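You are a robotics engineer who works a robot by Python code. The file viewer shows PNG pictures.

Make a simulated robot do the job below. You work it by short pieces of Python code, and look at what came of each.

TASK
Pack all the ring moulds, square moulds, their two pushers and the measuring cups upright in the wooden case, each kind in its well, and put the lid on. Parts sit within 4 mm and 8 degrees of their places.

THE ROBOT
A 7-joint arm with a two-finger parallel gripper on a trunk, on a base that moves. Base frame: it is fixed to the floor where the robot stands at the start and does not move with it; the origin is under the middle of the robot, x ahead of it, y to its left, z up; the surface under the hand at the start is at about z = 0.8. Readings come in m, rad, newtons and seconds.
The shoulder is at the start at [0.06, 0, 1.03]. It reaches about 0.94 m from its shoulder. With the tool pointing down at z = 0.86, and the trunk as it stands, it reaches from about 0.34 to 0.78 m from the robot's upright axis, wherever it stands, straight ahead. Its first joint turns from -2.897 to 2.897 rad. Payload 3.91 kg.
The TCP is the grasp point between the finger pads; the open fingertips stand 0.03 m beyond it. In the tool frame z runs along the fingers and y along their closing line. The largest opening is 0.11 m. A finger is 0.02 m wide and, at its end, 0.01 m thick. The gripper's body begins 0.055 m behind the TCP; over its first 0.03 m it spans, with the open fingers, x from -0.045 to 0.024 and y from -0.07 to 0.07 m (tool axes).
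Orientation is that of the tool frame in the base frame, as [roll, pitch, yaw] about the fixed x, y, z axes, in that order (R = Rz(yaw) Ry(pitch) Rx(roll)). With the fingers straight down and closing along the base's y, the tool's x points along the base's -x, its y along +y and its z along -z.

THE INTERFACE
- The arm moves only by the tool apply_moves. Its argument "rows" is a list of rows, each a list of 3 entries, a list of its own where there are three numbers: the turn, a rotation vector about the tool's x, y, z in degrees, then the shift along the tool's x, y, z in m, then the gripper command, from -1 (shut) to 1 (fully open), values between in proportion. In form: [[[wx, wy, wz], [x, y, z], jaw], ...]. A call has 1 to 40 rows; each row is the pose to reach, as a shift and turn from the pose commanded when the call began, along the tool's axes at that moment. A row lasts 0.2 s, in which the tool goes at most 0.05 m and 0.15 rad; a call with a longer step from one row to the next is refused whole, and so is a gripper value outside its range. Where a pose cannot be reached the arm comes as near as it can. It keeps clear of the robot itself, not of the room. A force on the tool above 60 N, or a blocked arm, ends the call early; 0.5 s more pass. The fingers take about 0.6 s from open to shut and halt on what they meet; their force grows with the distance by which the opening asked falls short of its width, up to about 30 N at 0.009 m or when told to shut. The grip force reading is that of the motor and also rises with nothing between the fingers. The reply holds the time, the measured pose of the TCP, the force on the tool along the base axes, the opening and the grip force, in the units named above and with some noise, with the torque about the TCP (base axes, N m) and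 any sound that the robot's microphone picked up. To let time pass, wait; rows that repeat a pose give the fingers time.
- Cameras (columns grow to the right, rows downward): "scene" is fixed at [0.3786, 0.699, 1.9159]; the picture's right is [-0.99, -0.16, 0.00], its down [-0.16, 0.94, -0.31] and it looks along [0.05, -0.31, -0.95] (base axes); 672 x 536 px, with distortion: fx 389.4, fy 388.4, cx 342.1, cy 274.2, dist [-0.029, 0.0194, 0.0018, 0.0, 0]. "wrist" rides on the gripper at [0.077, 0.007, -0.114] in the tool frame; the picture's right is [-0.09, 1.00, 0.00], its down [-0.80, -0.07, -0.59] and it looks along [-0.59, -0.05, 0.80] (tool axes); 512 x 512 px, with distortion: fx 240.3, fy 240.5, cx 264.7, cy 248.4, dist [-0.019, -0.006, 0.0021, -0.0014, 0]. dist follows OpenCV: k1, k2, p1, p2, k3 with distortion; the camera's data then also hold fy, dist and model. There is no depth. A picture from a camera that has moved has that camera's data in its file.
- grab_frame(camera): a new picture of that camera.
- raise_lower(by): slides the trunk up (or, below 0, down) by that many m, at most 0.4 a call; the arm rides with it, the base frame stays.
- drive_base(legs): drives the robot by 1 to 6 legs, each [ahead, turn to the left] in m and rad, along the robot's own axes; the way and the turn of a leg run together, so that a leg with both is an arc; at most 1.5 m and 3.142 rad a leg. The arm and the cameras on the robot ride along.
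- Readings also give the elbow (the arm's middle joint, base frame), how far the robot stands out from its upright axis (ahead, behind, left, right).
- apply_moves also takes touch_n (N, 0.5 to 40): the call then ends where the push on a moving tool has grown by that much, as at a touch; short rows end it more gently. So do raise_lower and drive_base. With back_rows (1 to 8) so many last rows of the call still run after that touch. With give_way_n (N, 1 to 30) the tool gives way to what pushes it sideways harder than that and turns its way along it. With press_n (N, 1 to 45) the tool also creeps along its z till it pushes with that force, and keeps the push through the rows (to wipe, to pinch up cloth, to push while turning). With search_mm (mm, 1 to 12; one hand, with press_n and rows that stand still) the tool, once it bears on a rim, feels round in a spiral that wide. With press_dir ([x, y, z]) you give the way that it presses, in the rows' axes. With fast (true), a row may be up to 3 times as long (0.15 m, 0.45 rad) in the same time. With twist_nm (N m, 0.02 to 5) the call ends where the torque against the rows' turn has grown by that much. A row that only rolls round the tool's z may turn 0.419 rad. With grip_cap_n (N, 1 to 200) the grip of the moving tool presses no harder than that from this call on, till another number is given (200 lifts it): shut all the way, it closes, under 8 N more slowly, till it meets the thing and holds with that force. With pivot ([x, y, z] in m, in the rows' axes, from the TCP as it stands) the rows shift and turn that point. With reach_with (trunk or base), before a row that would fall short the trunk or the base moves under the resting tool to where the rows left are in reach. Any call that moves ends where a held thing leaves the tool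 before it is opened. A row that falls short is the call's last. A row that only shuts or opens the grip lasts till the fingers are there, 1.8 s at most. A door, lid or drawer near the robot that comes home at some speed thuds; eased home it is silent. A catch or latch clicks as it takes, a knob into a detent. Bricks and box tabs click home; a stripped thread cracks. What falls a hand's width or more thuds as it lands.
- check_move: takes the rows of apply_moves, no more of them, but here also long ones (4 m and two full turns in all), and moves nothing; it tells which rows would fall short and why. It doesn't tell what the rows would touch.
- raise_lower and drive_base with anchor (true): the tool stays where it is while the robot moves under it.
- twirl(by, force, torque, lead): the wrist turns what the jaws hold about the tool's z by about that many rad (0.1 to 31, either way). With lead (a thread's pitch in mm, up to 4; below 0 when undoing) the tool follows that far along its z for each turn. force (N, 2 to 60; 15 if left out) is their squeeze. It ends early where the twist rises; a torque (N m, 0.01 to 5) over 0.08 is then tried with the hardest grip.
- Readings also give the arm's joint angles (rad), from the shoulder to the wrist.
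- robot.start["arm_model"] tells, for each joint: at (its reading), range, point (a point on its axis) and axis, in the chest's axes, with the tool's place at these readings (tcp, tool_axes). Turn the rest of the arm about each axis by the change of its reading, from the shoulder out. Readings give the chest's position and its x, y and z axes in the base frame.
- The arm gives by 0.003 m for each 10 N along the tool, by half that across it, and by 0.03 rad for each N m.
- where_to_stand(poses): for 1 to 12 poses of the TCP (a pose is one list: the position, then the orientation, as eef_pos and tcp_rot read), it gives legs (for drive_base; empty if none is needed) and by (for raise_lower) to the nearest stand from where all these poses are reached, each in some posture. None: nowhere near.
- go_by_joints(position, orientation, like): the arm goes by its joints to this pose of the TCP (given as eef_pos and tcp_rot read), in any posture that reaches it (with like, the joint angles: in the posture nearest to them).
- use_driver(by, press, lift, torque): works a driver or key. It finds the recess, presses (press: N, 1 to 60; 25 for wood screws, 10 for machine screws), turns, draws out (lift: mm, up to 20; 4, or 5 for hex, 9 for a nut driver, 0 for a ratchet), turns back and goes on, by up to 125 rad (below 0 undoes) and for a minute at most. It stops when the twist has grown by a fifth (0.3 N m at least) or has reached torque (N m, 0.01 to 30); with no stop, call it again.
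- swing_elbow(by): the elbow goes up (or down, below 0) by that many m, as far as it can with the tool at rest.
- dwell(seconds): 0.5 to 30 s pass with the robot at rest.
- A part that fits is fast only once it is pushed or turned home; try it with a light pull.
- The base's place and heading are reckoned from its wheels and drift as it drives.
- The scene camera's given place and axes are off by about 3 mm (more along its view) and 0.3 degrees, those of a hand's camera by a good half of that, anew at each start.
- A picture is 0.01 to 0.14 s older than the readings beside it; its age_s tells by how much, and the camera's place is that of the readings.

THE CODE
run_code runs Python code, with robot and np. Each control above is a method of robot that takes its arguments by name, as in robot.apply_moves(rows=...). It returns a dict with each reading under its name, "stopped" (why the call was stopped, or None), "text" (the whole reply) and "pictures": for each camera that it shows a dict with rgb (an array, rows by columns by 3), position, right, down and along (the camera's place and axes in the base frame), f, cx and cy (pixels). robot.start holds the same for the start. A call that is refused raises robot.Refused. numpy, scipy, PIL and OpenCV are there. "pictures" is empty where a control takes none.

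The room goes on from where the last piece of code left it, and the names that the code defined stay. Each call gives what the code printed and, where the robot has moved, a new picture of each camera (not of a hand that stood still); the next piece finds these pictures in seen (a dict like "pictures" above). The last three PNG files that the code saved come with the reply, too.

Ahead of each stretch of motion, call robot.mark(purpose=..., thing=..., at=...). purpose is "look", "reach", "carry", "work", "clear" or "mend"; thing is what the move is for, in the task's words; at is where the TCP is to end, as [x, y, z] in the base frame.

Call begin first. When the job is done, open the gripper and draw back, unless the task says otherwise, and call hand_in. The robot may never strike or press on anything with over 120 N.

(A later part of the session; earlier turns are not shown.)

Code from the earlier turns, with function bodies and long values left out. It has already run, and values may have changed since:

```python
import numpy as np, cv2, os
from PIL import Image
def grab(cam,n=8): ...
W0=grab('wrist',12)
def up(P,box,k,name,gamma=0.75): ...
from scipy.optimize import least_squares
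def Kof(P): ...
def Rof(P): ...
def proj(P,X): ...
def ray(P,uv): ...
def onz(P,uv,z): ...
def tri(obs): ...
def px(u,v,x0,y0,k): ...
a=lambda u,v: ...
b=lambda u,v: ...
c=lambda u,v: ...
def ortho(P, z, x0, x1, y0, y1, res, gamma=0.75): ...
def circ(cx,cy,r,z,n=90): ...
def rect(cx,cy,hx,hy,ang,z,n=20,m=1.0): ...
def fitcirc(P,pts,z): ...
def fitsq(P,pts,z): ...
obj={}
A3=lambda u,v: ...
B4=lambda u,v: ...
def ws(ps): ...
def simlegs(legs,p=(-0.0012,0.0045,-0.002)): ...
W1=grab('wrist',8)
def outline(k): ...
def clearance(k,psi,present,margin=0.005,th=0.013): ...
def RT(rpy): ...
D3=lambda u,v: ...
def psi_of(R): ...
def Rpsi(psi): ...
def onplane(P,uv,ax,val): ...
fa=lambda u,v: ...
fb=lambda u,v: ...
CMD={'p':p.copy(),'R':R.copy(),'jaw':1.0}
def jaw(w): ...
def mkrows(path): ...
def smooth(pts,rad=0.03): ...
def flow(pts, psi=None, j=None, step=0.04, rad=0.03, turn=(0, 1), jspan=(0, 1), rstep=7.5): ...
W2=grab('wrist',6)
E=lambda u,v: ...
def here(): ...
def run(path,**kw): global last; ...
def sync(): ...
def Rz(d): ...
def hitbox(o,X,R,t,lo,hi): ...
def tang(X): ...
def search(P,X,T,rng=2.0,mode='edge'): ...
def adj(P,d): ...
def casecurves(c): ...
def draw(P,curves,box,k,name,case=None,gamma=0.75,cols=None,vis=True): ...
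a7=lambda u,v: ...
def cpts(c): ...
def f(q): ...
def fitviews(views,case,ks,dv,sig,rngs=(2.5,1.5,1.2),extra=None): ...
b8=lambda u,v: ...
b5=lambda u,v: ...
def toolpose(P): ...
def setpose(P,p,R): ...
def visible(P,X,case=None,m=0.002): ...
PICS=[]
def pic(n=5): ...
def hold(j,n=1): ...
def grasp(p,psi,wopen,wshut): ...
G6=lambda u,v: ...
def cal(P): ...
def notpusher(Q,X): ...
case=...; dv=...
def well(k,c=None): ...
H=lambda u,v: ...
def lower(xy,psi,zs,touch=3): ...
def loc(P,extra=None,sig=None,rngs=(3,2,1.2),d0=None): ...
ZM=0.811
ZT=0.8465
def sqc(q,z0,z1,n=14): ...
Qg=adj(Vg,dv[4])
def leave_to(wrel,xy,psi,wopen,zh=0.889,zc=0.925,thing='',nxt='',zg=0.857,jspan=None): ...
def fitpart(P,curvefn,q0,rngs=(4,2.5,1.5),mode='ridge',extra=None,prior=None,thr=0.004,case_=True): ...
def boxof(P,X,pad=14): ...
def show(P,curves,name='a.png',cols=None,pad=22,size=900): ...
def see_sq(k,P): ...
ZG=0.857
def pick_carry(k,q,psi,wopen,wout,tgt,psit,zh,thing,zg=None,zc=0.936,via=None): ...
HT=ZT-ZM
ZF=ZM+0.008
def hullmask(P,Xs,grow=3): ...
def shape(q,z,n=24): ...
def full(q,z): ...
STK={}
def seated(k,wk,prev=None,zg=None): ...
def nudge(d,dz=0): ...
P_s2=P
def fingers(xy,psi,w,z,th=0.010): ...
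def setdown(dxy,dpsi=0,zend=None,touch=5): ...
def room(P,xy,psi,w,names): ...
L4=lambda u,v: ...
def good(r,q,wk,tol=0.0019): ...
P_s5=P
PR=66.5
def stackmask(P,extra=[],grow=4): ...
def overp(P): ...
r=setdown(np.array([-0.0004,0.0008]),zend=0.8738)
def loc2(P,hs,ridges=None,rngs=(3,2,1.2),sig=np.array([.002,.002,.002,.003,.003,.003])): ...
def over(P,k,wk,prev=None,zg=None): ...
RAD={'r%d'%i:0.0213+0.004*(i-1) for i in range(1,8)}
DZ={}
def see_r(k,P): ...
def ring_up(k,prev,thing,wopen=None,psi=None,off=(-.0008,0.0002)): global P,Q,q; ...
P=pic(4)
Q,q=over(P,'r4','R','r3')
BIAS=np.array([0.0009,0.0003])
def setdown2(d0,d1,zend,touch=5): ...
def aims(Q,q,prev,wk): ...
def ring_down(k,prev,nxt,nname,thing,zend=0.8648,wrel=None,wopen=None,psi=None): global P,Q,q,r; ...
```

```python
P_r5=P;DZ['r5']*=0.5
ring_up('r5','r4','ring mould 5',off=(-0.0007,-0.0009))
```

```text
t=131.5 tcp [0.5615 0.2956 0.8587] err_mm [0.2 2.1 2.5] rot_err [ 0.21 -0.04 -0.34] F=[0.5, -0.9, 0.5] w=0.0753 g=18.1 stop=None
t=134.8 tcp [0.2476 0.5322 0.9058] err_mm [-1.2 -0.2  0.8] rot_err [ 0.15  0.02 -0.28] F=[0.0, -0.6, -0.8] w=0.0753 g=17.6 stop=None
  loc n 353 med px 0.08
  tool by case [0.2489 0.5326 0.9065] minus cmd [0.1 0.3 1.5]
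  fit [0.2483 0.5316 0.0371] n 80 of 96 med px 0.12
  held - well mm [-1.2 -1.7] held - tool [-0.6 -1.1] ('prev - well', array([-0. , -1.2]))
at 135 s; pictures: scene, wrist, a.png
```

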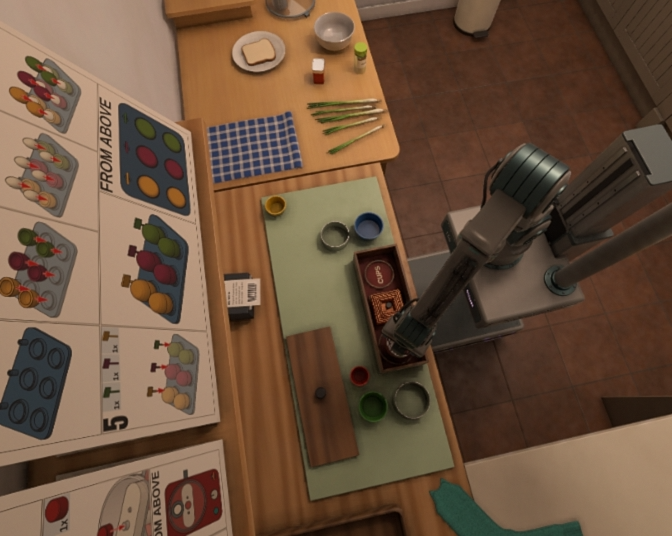

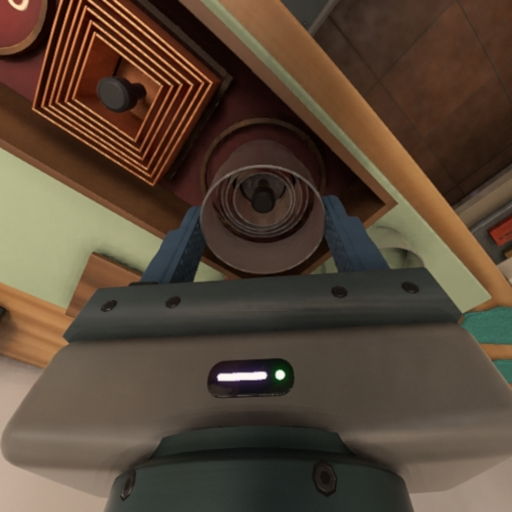

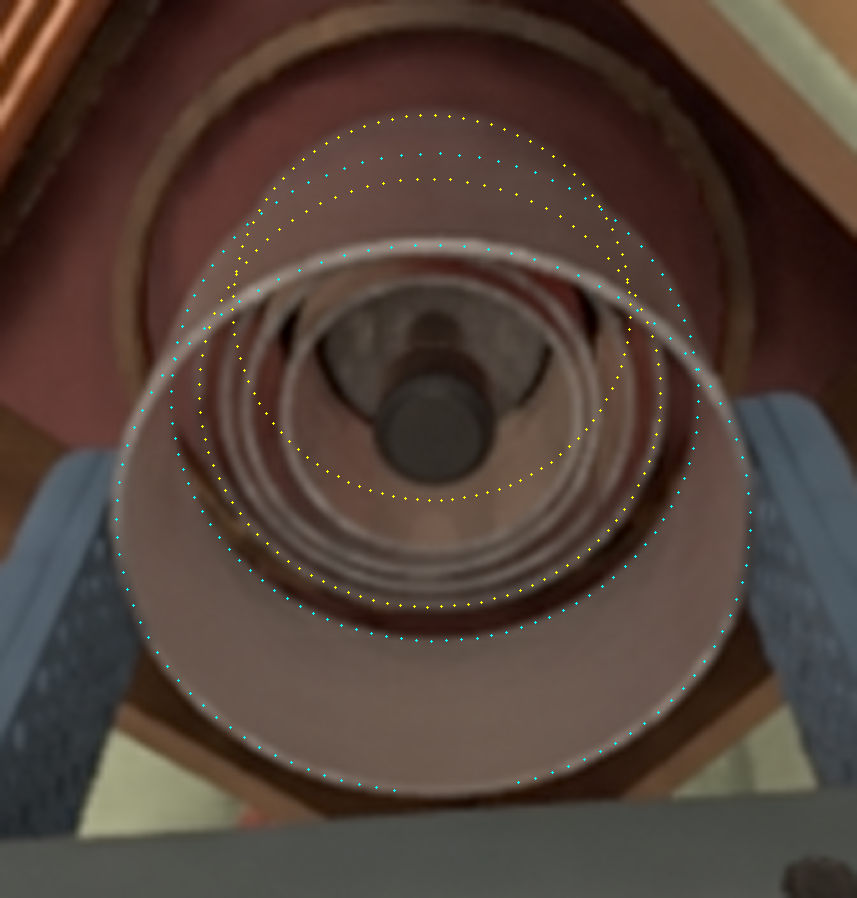

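```python
q[:2]+=[0.0002,0.0004]
obj['r6'][:2]=[0.4745,0.2385]
ring_down('r5','r4','r6','ring mould 6','ring mould 5',zend=0.8654)
```

```text
aims mm [0.7 0.4] [0.2 0.9]
t=137.2 tcp [0.2498 0.5344 0.8654] err_mm [ 0.8  1.1 -0. ] rot_err [ 0.24 -0.01 -0.29] F=[0.2, 0.8, -1.5] w=0.0753 g=18.1 stop=None
  loc n 271 med px 0.08
  tool by case [0.2505 0.5334 0.8666] minus cmd [1.5 0.  1.2]
  fit [0.2499 0.5323 0.0371] n 80 of 96 med px 0.12
  held - well mm [ 0.4 -1. ] held - tool [-0.6 -1.1] 
t=137.8 tcp [0.2498 0.5347 0.8653] err_mm [ 0.9  1.3 -0.1] rot_err [ 0.23 -0.02 -0.29] F=[0.0, -0.1, -0.3] w=0.0853 g=0.0 stop=None
   ['mean force: [-0.35, -0.17, -0.39]']
t=140.8 tcp [0.475  0.2386 0.8894] err_mm [0.5 0.1 0.4] rot_err [ 0.12  0.08 -0.1 ] F=[0.8, 0.2, -0.1] w=0.0976 g=0.0 stop=None
  fit [0.4756 0.2388 0.8438] n 90 of 96 med px 0.34
  shift mm [1.1 0.3 0. ] dz mm -2.7
at 141 s; pictures: scene, wrist, b.png, a.png
```

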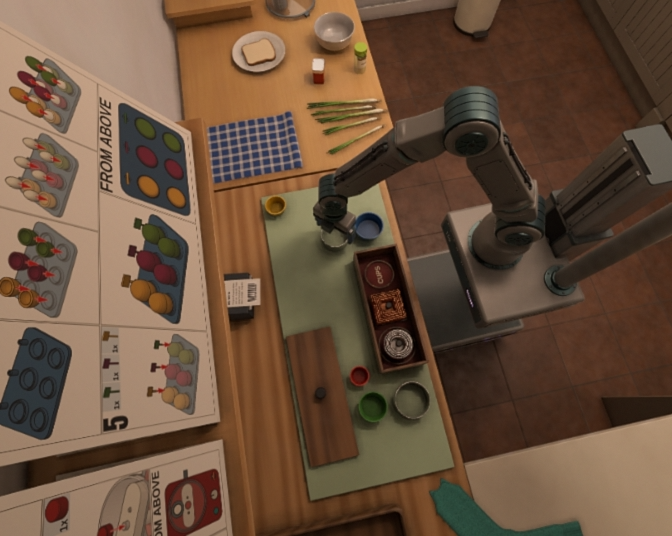

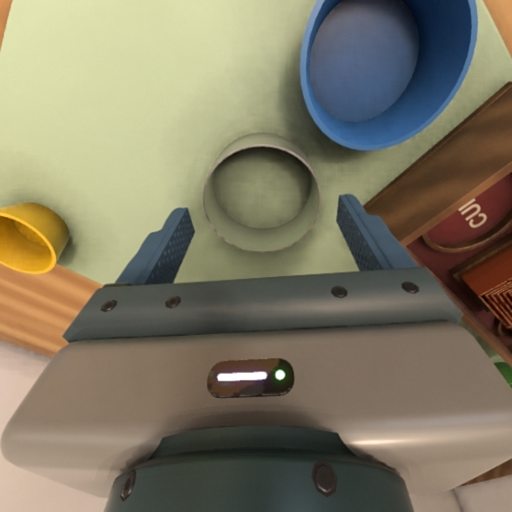

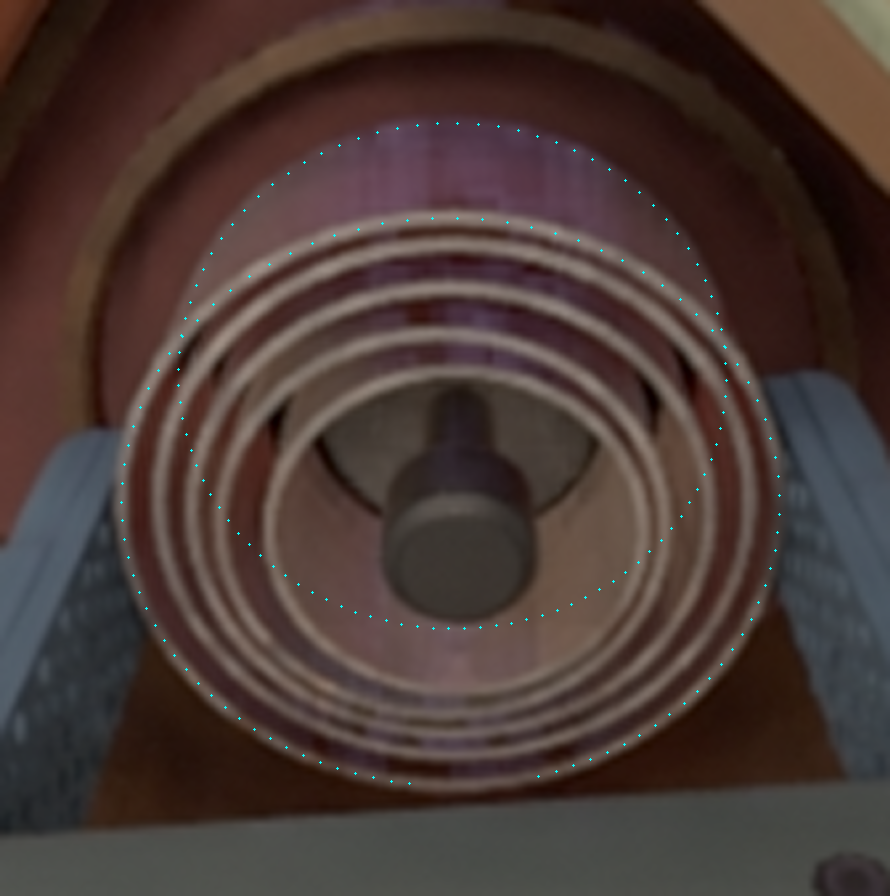

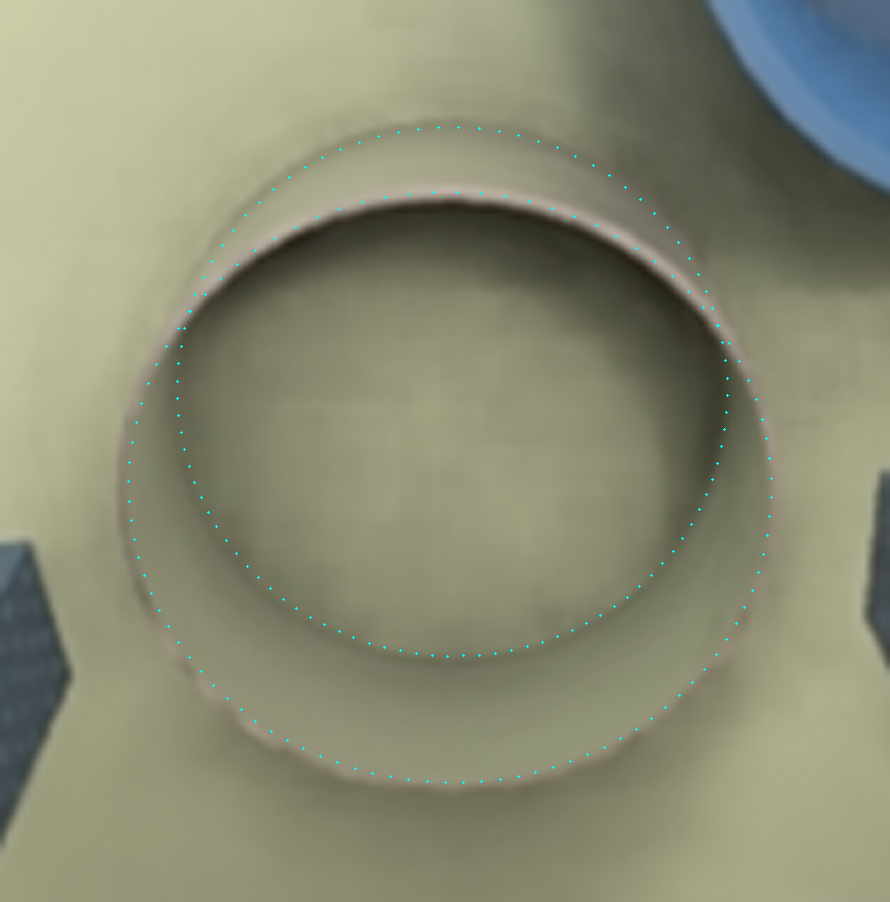

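```python
P_r6=P;DZ['r6']=0;obj['r6'][:2]-=[0.0003,0.0007]
STK['r5'][:2]+=[0.0002,0.0004]
ring_up('r6','r5','ring mould 6',off=(-0.0005,-0.0004))
```

```text
t=142.6 tcp [0.4764 0.2402 0.8562] err_mm [ 1.1  2.1 -0.8] rot_err [ 0.03  0.08 -0.16] F=[0.0, 0.1, -0.4] w=0.0836 g=18.4 stop=None
t=145.6 tcp [0.2493 0.5307 0.9053] err_mm [ 0.3 -2.2  0.3] rot_err [-0.04  0.17 -0.06] F=[1.2, -0.3, -0.5] w=0.0836 g=17.9 stop=None
  loc n 335 med px 0.08
  tool by case [0.2502 0.5316 0.9068] minus cmd [ 1.2 -1.3  1.8]
  fit [0.2498 0.5309 0.0415] n 69 of 96 med px 0.13
  held - well mm [ 0.4 -2.3] held - tool [-0.4 -0.7] ('prev - well', array([ 0.6, -0.6]))
at 146 s; pictures: scene, wrist, a.png
```

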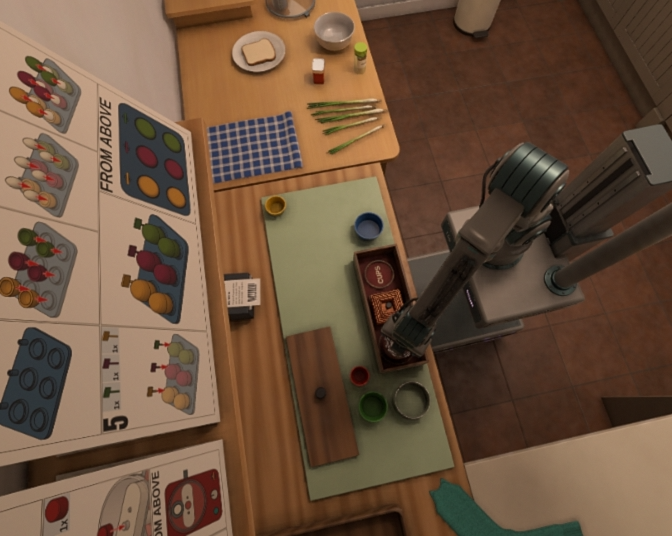

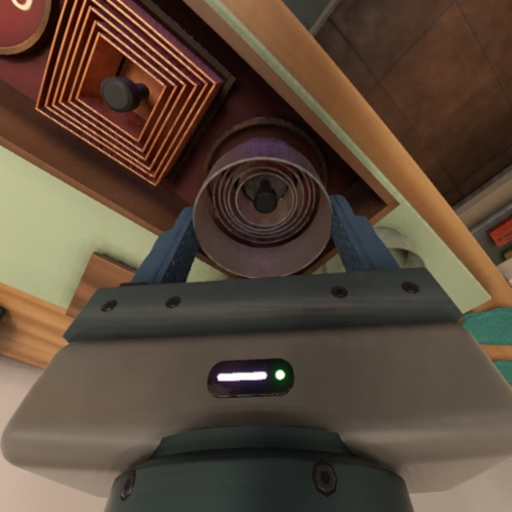

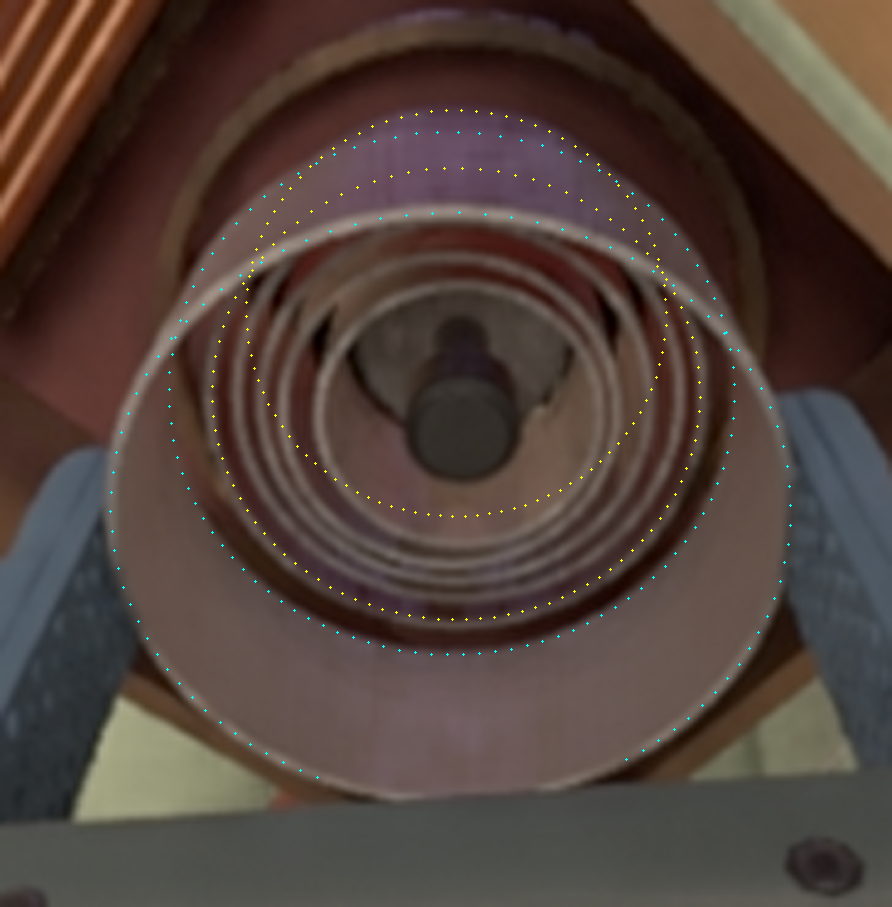

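```python
def refit_prev(Q,q,prev):
    zt=toolpose(Q)[0][2]-(ZG-ZT)
    def inside(Pp,X):
        ok=np.ones(len(X),bool)
        for z in(zt,zt-HT):
            t=(z-Pp['position'][2])/(X[:,2]-Pp['position'][2]);Y=Pp['position'][:2]+(X[:,:2]-Pp['position'][:2])*t[:,None]
            ok&=np.linalg.norm(Y-q[:2],axis=1)<q[2]-0.002
        return ok
    z=fitpart(Q,lambda z:[circ(z[0],z[1],RAD[prev]+0.0001,ZF+HT,96)],STK[prev][:2],rngs=(2.5,2,1.5),prior=[.002,.002],extra=inside,thr=0.003)
    print('  prev - well',((z-well('R'))*1000).round(1));STK[prev]=np.r_[z,RAD[prev]]
    show(Q,[shape(STK[prev],ZF+HT),shape(q,zt-HT)],cols=[(255,255,0),(0,255,255)])
refit_prev(Q,q,'r5');aims(Q,q,'r5','R')
```

```text
fit [0.2504 0.5333] n 63 of 96 med px 0.12
  prev - well [1. 0.]
  aims mm [0.5 1.8] [0.3 0.8]
at 146 s; pictures: a.png
```

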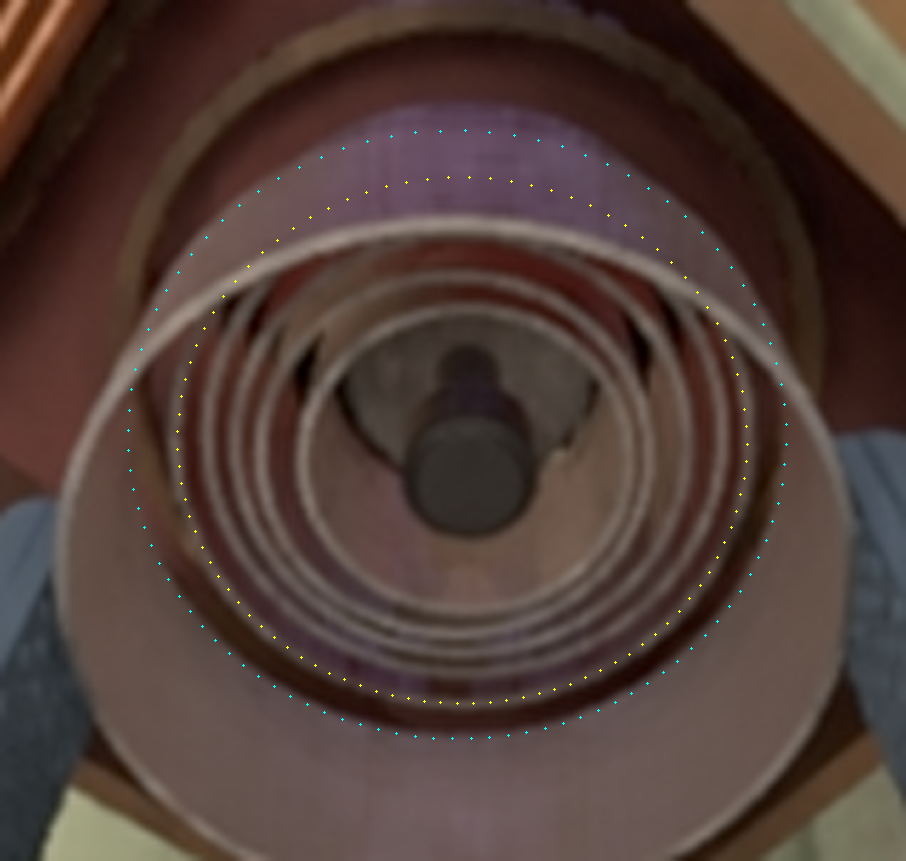

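```python
obj['r7'][:2]+=[-0.001,-0.001]
ring_down('r6','r5','r7','ring mould 7 (largest)','ring mould 6',zend=0.8645)
```

```text
aims mm [0.5 1.8] [0.3 0.8]
t=147.9 tcp [0.2477 0.5331 0.865 ] err_mm [-1.6 -0.5  0.5] rot_err [ 0.01  0.2  -0.12] F=[-0.8, -0.4, -1.4] w=0.0836 g=18.4 stop=None
  loc n 257 med px 0.16
  tool by case [0.249  0.5338 0.8655] minus cmd [-0.2  0.1  1. ]
  fit [0.2487 0.5331 0.0414] n 69 of 96 med px 0.12
  held - well mm [-0.8 -0.2] held - tool [-0.3 -0.7] 
t=148.5 tcp [0.2477 0.5333 0.8649] err_mm [-1.6 -0.3  0.4] rot_err [ 0.    0.2  -0.12] F=[-1.0, 0.0, 0.0] w=0.0936 g=0.0 stop=None
   ['mean force: [-0.38, 0.03, -0.48]']
t=150.5 tcp [0.1954 0.6686 0.8901] err_mm [ 1.5 -1.4  1.1] rot_err [-0.16 -0.   -0.27] F=[-0.6, 0.5, -1.0] w=0.1061 g=0.1 stop=None
  fit [0.1922 0.6712 0.8468] n 88 of 96 med px 0.15
  shift mm [-1.7  1.2  0. ] dz mm 0.3
at 151 s; pictures: scene, wrist, b.png, a.png
```

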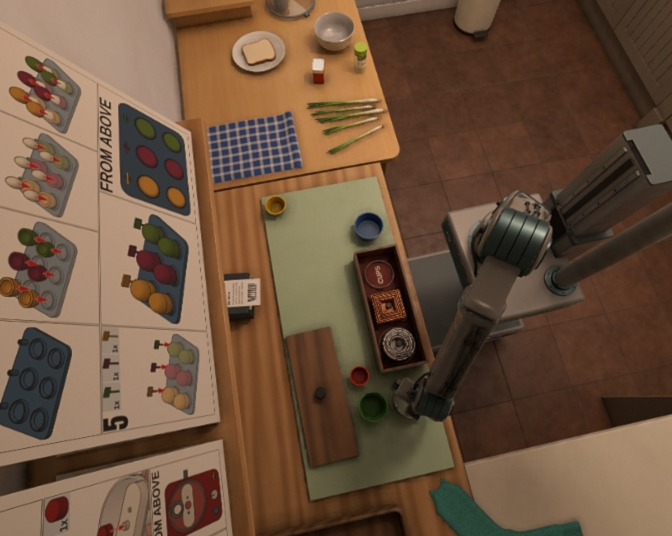

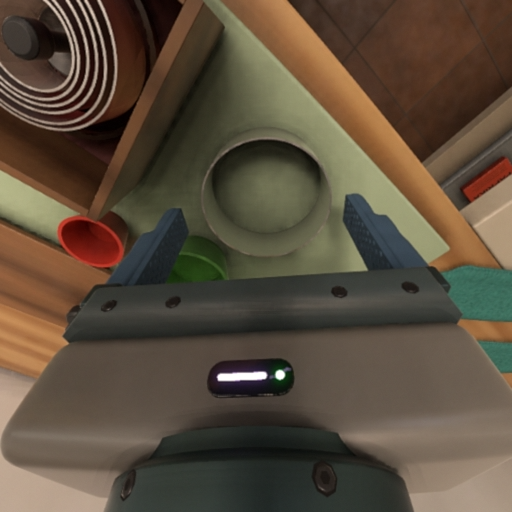

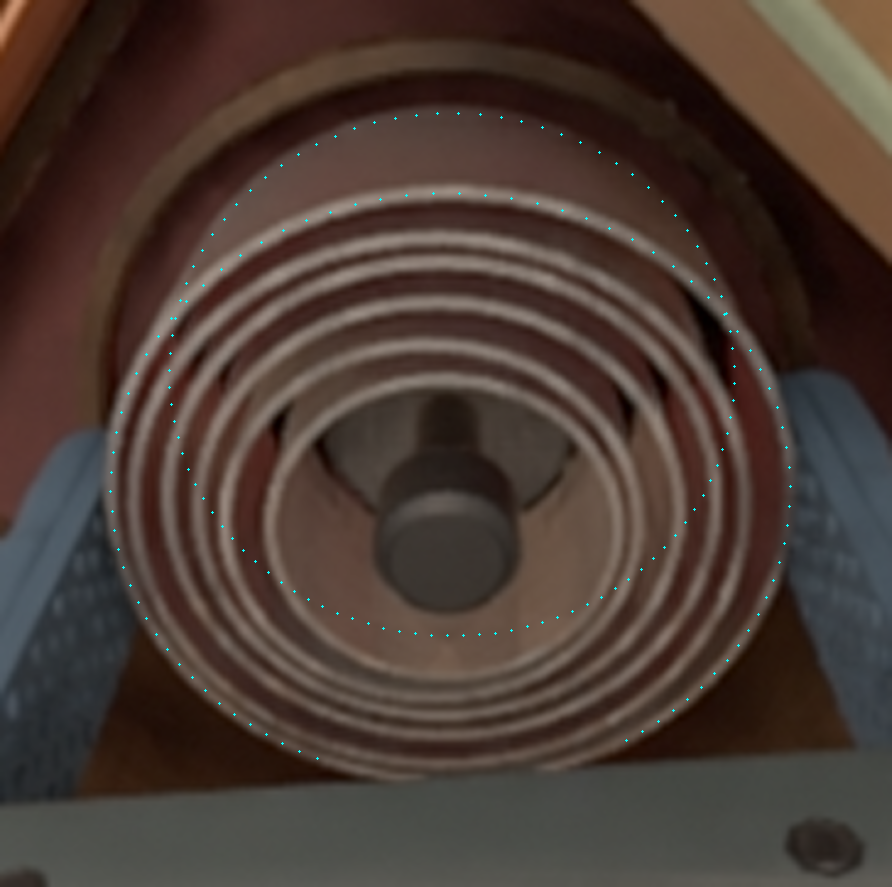

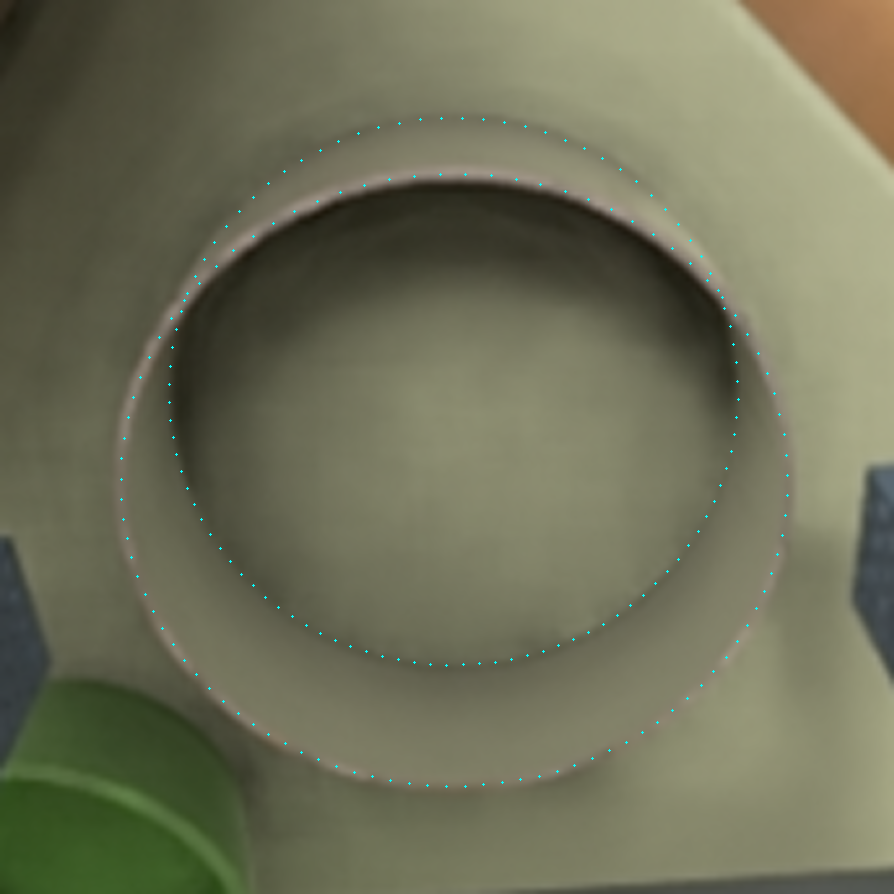

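```python
P_r7=P;obj['r7'][:2]+=[0.0006,-0.0005]
ring_up('r7','r6','ring mould 7 (largest)',off=(-0.0008,0.0002))
refit_prev(Q,q,'r6');aims(Q,q,'r6','R')
```

```text
t=151.8 tcp [0.1936 0.67   0.8557] err_mm [ 0.8 -0.6 -1.5] rot_err [ 0.15  0.25 -0.22] F=[-0.4, -0.3, 0.2] w=0.0916 g=19.6 stop=None
t=153.9 tcp [0.2483 0.5337 0.9042] err_mm [-0.3  0.2 -0.8] rot_err [-0.06  0.09 -0.18] F=[-0.7, 0.1, -1.1] w=0.0916 g=19.4 stop=None
  loc n 327 med px 0.17
  tool by case [0.2498 0.5327 0.9054] minus cmd [ 1.1 -0.8  0.4]
  fit [0.2498 0.5328 0.0458] n 61 of 96 med px 0.13
  held - well mm [ 0.3 -0.5] held - tool [0.  0.1] ('prev - well', array([-0.8, -0.2]))
  fit [0.2491 0.5335] n 64 of 96 med px 0.21
  prev - well [-0.4  0.2]
  aims mm [-0.6  0.3] [-0.2 -0.5]
at 154 s; pictures: scene, wrist, a.png
```

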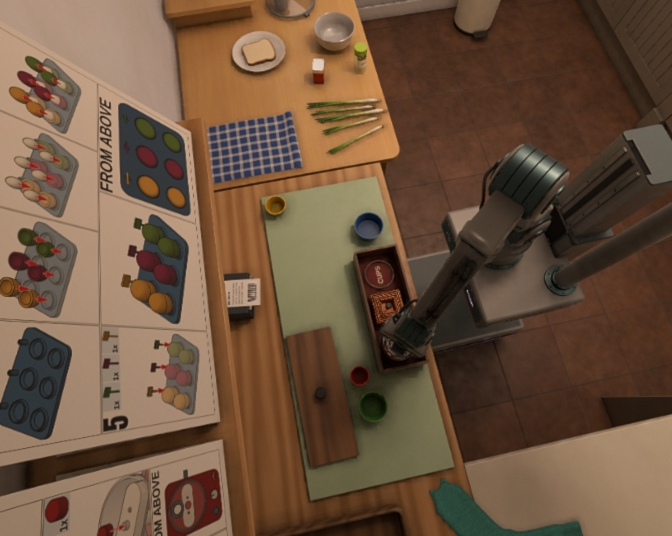

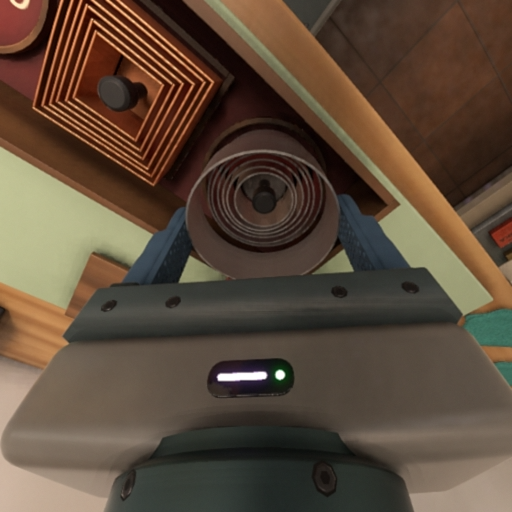

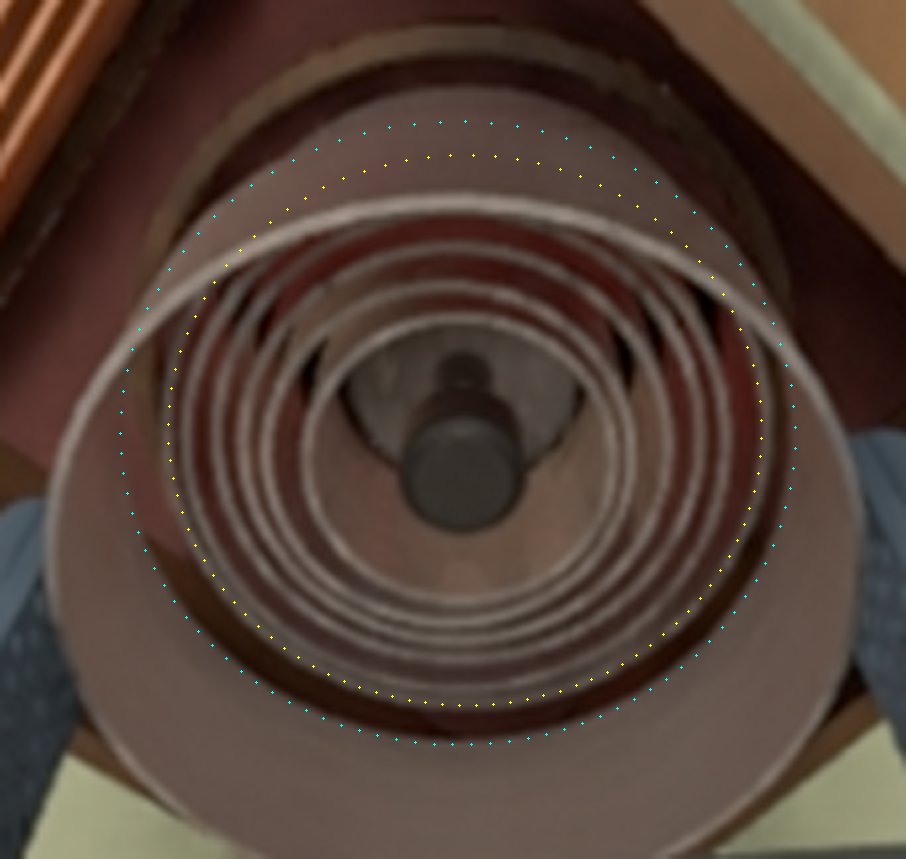

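```python
q[:2]-=[0.0002,0.0004]
ring_down('r7','r6',None,'','',zend=0.864)
```

```text
aims mm [-0.4  0.7] [-0.  -0.1]
t=156.2 tcp [0.2479 0.5325 0.8652] err_mm [-0.8 -0.8  1.2] rot_err [-0.09  0.13 -0.18] F=[-0.7, 0.8, 2.6] w=0.0916 g=18.5 stop=None
  loc n 243 med px 0.08
  tool by case [0.2503 0.5333 0.8647] minus cmd [ 1.7 -0.   0.7]
  fit [0.2504 0.5334 0.0458] n 62 of 96 med px 0.10
  held - well mm [0.9 0.2] held - tool [0.1 0.1]
at 156 s; pictures: scene, wrist, b.png
```

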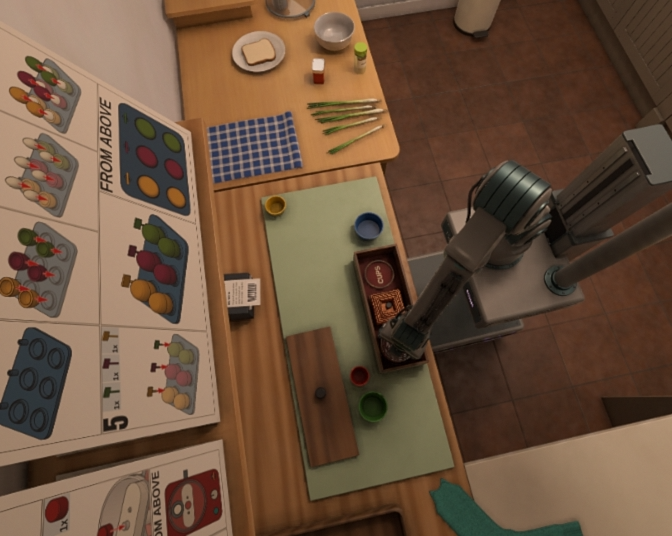

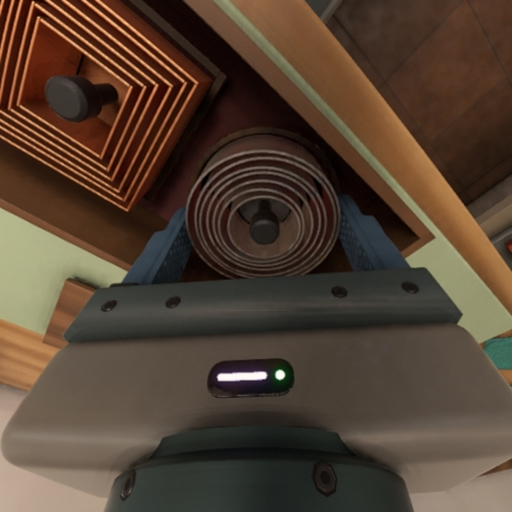

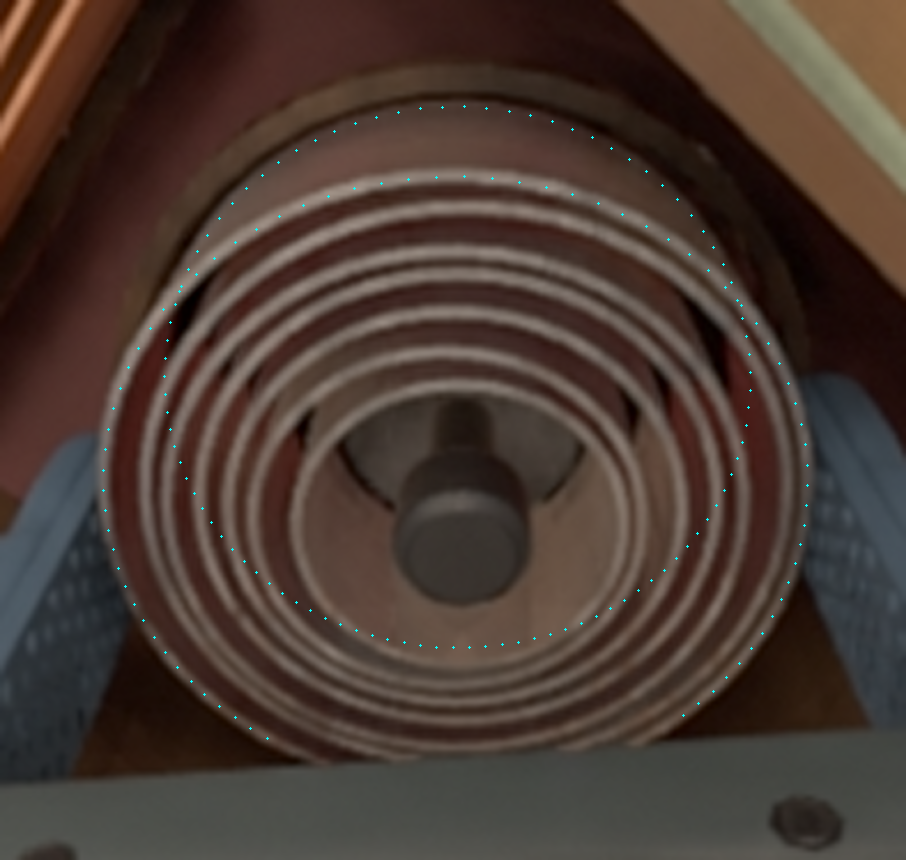

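```python
def findpic(xy,z): return [x for x in PICS if np.linalg.norm(toolpose(x)[0]-[*xy,z])<.006][0]
P_r4=findpic([.505,.148],.889)
WV=adj(cal(W2),dv[2])
cupviews={'blue':[P_r6,P_r4,adj(cal(W0),dv[0])],'green':[P_s5,WV,adj(cal(W1),dv[1])],'yellow':[P_s2,P_r5,P_r6],'red':[PICS[3],WV,Qg,P_r7]}
cup={}
for k,R_ in(('blue',.044),('green',.038),('yellow',.033),('red',.027)):
    q0=np.array([obj[k][0],obj[k][1]-(0.002 if k!='yellow' else 0),R_,0.842]);vs=cupviews[k];q=q0.copy();dd=np.zeros((len(vs),3))
    for rng in(5,3,2,1.5):
        ob=[]
        X=circ(*q,120);T=tang(X)
        for Pp,d in zip(vs,dd):
            Pp2=adj(Pp,np.r_[d,0,0,0]);v=visible(Pp2,X,case);uv,n,st=search(Pp2,X,T,rng)
            # only the far half, where the rim is the outline
            dirn=q[:2]-Pp['position'][:2];v&=(st>0.015)&((X[:,:2]-q[:2])@dirn/np.linalg.norm(dirn)>-0.3*q[2]);ob.append((v,uv[v],n[v]))
        def f(z):
            X=circ(*z[:4],120);res=[]
            for i,(Pp,(v,uv,n)) in enumerate(zip(vs,ob)):
                d=z[4+3*i:][:3];e=((proj(adj(Pp,np.r_[d,0,0,0]),X[v])-uv)*n).sum(1)/(.25*rng);res+=[np.sign(e)*np.sqrt(np.log1p(e*e)),d/0.001]
            return np.concatenate(res)
        z=least_squares(f,np.r_[q,dd.ravel()],x_scale=1e-3).x;q=z[:4];dd=z[4:].reshape(-1,3)
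    cup[k]=q;print(k,q,(dd*1000).round(1).tolist())
    ims=[]
    for Pp,d in list(zip(vs,dd))[:3]:
        Pp2=adj(Pp,np.r_[d,0,0,0]);cur=[circ(*q,50),circ(q[0],q[1],q[2]-0.006,ZM,50)];bx=boxof(Pp2,np.vstack(cur),10)
        im=draw(Pp2,cur,bx,round(440/max(bx[2]-bx[0],bx[3]-bx[1]),2),None,case,cols=[(255,255,255),(255,0,255)]);o=np.zeros((445,445,3),np.uint8);o[:im.shape[0],:im.shape[1]]=im[:445,:445];ims.append(o)
    cup[k+'_im']=np.hstack(ims)
Image.fromarray(np.vstack([cup['blue_im'],cup['green_im']])).save('a.png');Image.fromarray(np.vstack([cup['yellow_im'],cup['red_im']])).save('b.png')
```

```text
blue [0.3791 0.1954 0.0402 0.8536] [[-1.2, 0.8, -0.3], [1.6, 0.5, -0.5], [-0.4, -1.3, 0.8]]
green [0.2934 0.7067 0.0364 0.846 ] [[1.9, -0.1, 0.2], [-1.3, -0.0, 0.0], [-0.6, 0.1, -0.2]]
yellow [0.6765 0.1703 0.0327 0.8399] [[-0.1, 0.3, 0.2], [0.0, 0.1, -0.1], [0.0, -0.3, -0.2]]
red [0.3411 0.6324 0.0261 0.8394] [[0.8, 0.6, 0.9], [-2.1, 0.2, -0.4], [1.0, -0.2, -0.4], [0.4, -0.6, -0.0]]
at 156 s; pictures: a.png, b.png
```

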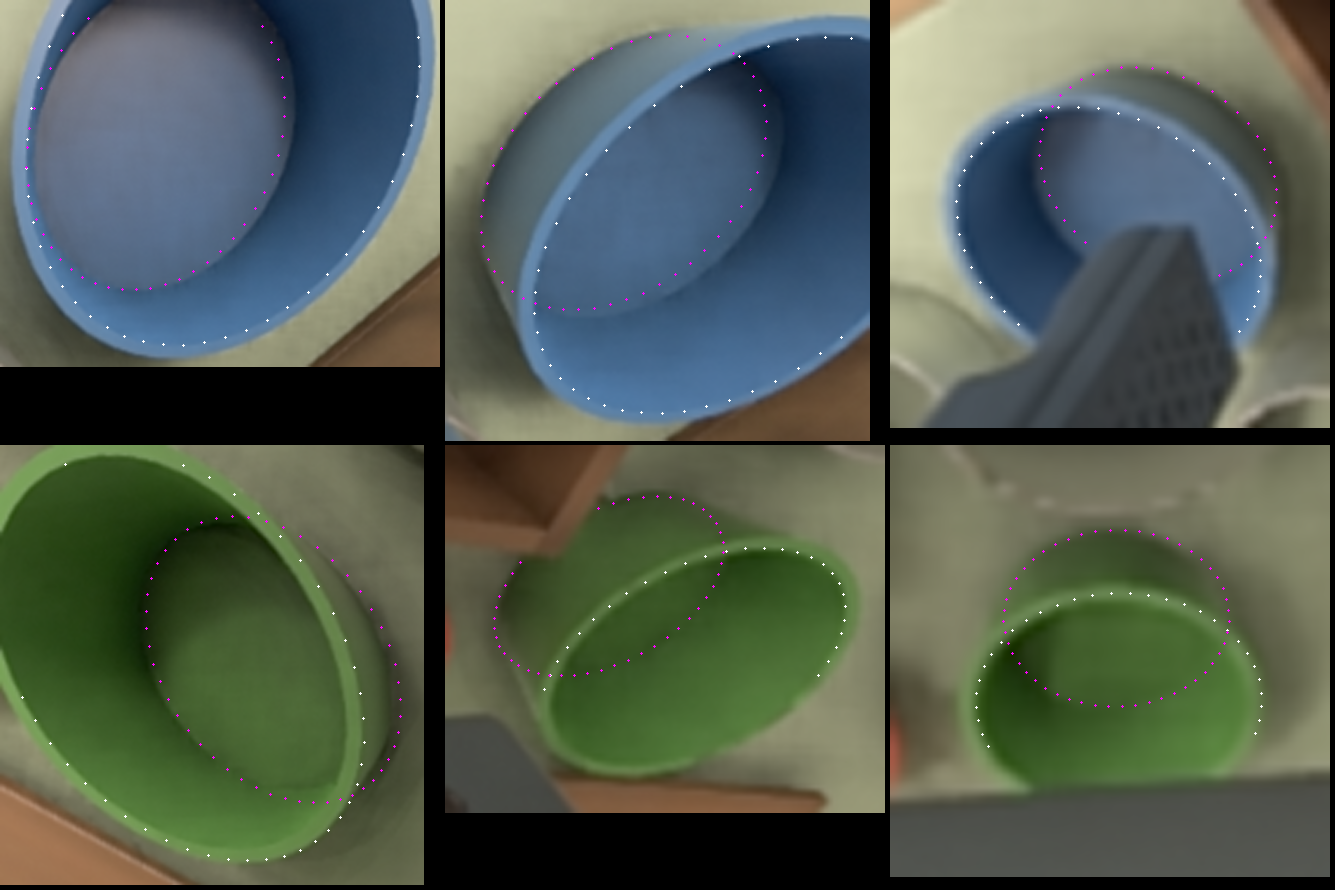

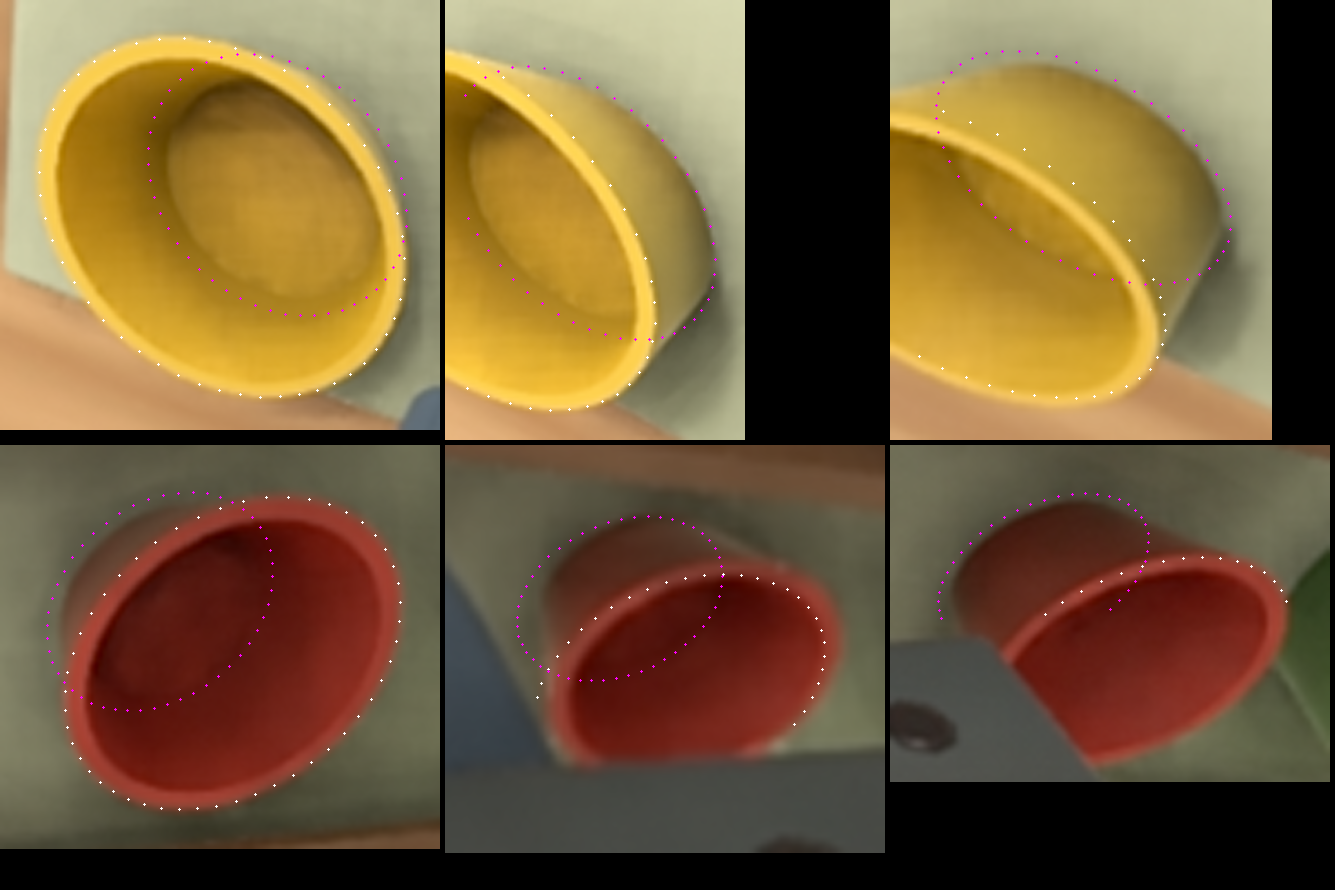

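```python
def cupcur(q,n=90): # x,y,Router,ztop,wall,Rfoot,zfoot
    return [circ(q[0],q[1],q[2],q[3],n),circ(q[0],q[1],q[2]-q[4],q[3],n),circ(q[0],q[1],q[5],q[6],n)]
def footvis(Pp,q,X):
    C=Pp['position'];ok=np.ones(len(X),bool)
    for f in(0.1,0.3,0.6,1.0):
        z=q[6]+f*(q[3]-q[6]);t=(z-C[2])/(X[:,2]-C[2]);Y=C[:2]+(X[:,:2]-C[:2])*t[:,None]
        ok&=np.linalg.norm(Y-q[:2],axis=1)>q[5]+f*(q[2]-q[5])+0.0015*f
    return ok
def fitcup(vs,q0,prior,rngs=(3,2,1.5,1.2),sig=0.001,extra=None):
    q=np.array(q0,float);dd=np.zeros((len(vs),3))
    for rng in rngs:
        ob=[];L=cupcur(q);X=np.vstack(L);T=np.vstack([tang(x) for x in L])
        for Pp,d in zip(vs,dd):
            Pp2=adj(Pp,np.r_[d,0,0,0]);v=visible(Pp2,X,case,0.001);uv,n,st=search(Pp2,X,T,rng);v&=st>0.012
            v[180:]&=footvis(Pp2,q,L[2])
            if extra is not None: v&=extra(Pp2,X)
            ob.append((v,uv[v],n[v]))
        def f(z):
            X=np.vstack(cupcur(z[:7]));res=[(z[:7]-q0)/np.array(prior)]
            for i,(Pp,(v,uv,n)) in enumerate(zip(vs,ob)):
                d=z[7+3*i:][:3];e=((proj(adj(Pp,np.r_[d,0,0,0]),X[v])-uv)*n).sum(1)/(.25*rng);res+=[0.7*np.sign(e)*np.sqrt(np.log1p(e*e)),d/sig]
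            return np.concatenate(res)
        z=least_squares(f,np.r_[q,dd.ravel()],x_scale=1e-3,max_nfev=40).x;q=z[:7];dd=z[7:].reshape(-1,3)
    return q,dd
def tile(Pp,cur,cols=None):
    bx=boxof(Pp,np.vstack(cur),10)
    im=draw(Pp,cur,bx,round(440/max(bx[2]-bx[0],bx[3]-bx[1]),2),None,case,cols=cols or [(255,255,255),(255,255,255),(255,0,255)]);o=np.zeros((445,445,3),np.uint8);o[:im.shape[0],:im.shape[1]]=im[:445,:445];return o
init={'blue':[.3791,.1954,.043,.8536,.003,.0355,ZM],'green':[.2925,.709,.0375,.849,.003,.030,ZM],'yellow':[.6735,.1712,.032,.8445,.003,.025,ZM],'red':[.340,.6335,.0262,.840,.003,.019,ZM]}
for k in init:
    vs=cupviews[k];q_,dd=fitcup(vs,np.array(init[k]),[.005,.005,.003,.005,.0005,.003,.0003],rngs=(4,3,2,1.5,1.2));cup[k]=q_;print(k,q_,'h',round(q_[3]-q_[6],4),(dd*1000).round(1).tolist())
    cup[k+'_im']=np.hstack([tile(adj(Pp,np.r_[d,0,0,0]),cupcur(q_,50)) for Pp,d in list(zip(vs,dd))[:3]])
Image.fromarray(np.vstack([cup['blue_im'],cup['green_im']])).save('a.png');Image.fromarray(np.vstack([cup['yellow_im'],cup['red_im']])).save('b.png')
```

```text
blue [0.3791 0.1954 0.0438 0.8517 0.0031 0.0355 0.8112] h 0.0406 [[-0.7, 0.5, -0.6], [2.0, 0.1, -1.6], [-1.3, -0.6, 0.4]]
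green [0.2933 0.7074 0.0361 0.847  0.0005 0.0314 0.8111] h 0.0359 [[0.9, 0.3, -1.2], [-0.8, -1.1, 1.7], [-0.1, 0.9, -1.1]]
yellow [0.6747 0.1709 0.0321 0.8428 0.0033 0.0242 0.811 ] h 0.0318 [[0.2, 0.6, -0.5], [-0.1, -0.2, 0.9], [-0.1, -0.4, -0.6]]
red [0.3399 0.6333 0.0261 0.8388 0.0033 0.0182 0.811 ] h 0.0278 [[-0.3, 1.5, 0.1], [-0.1, -0.6, 0.4], [0.0, -0.0, 0.1], [0.4, -0.9, -0.4]]
at 156 s; pictures: a.png, b.png
```

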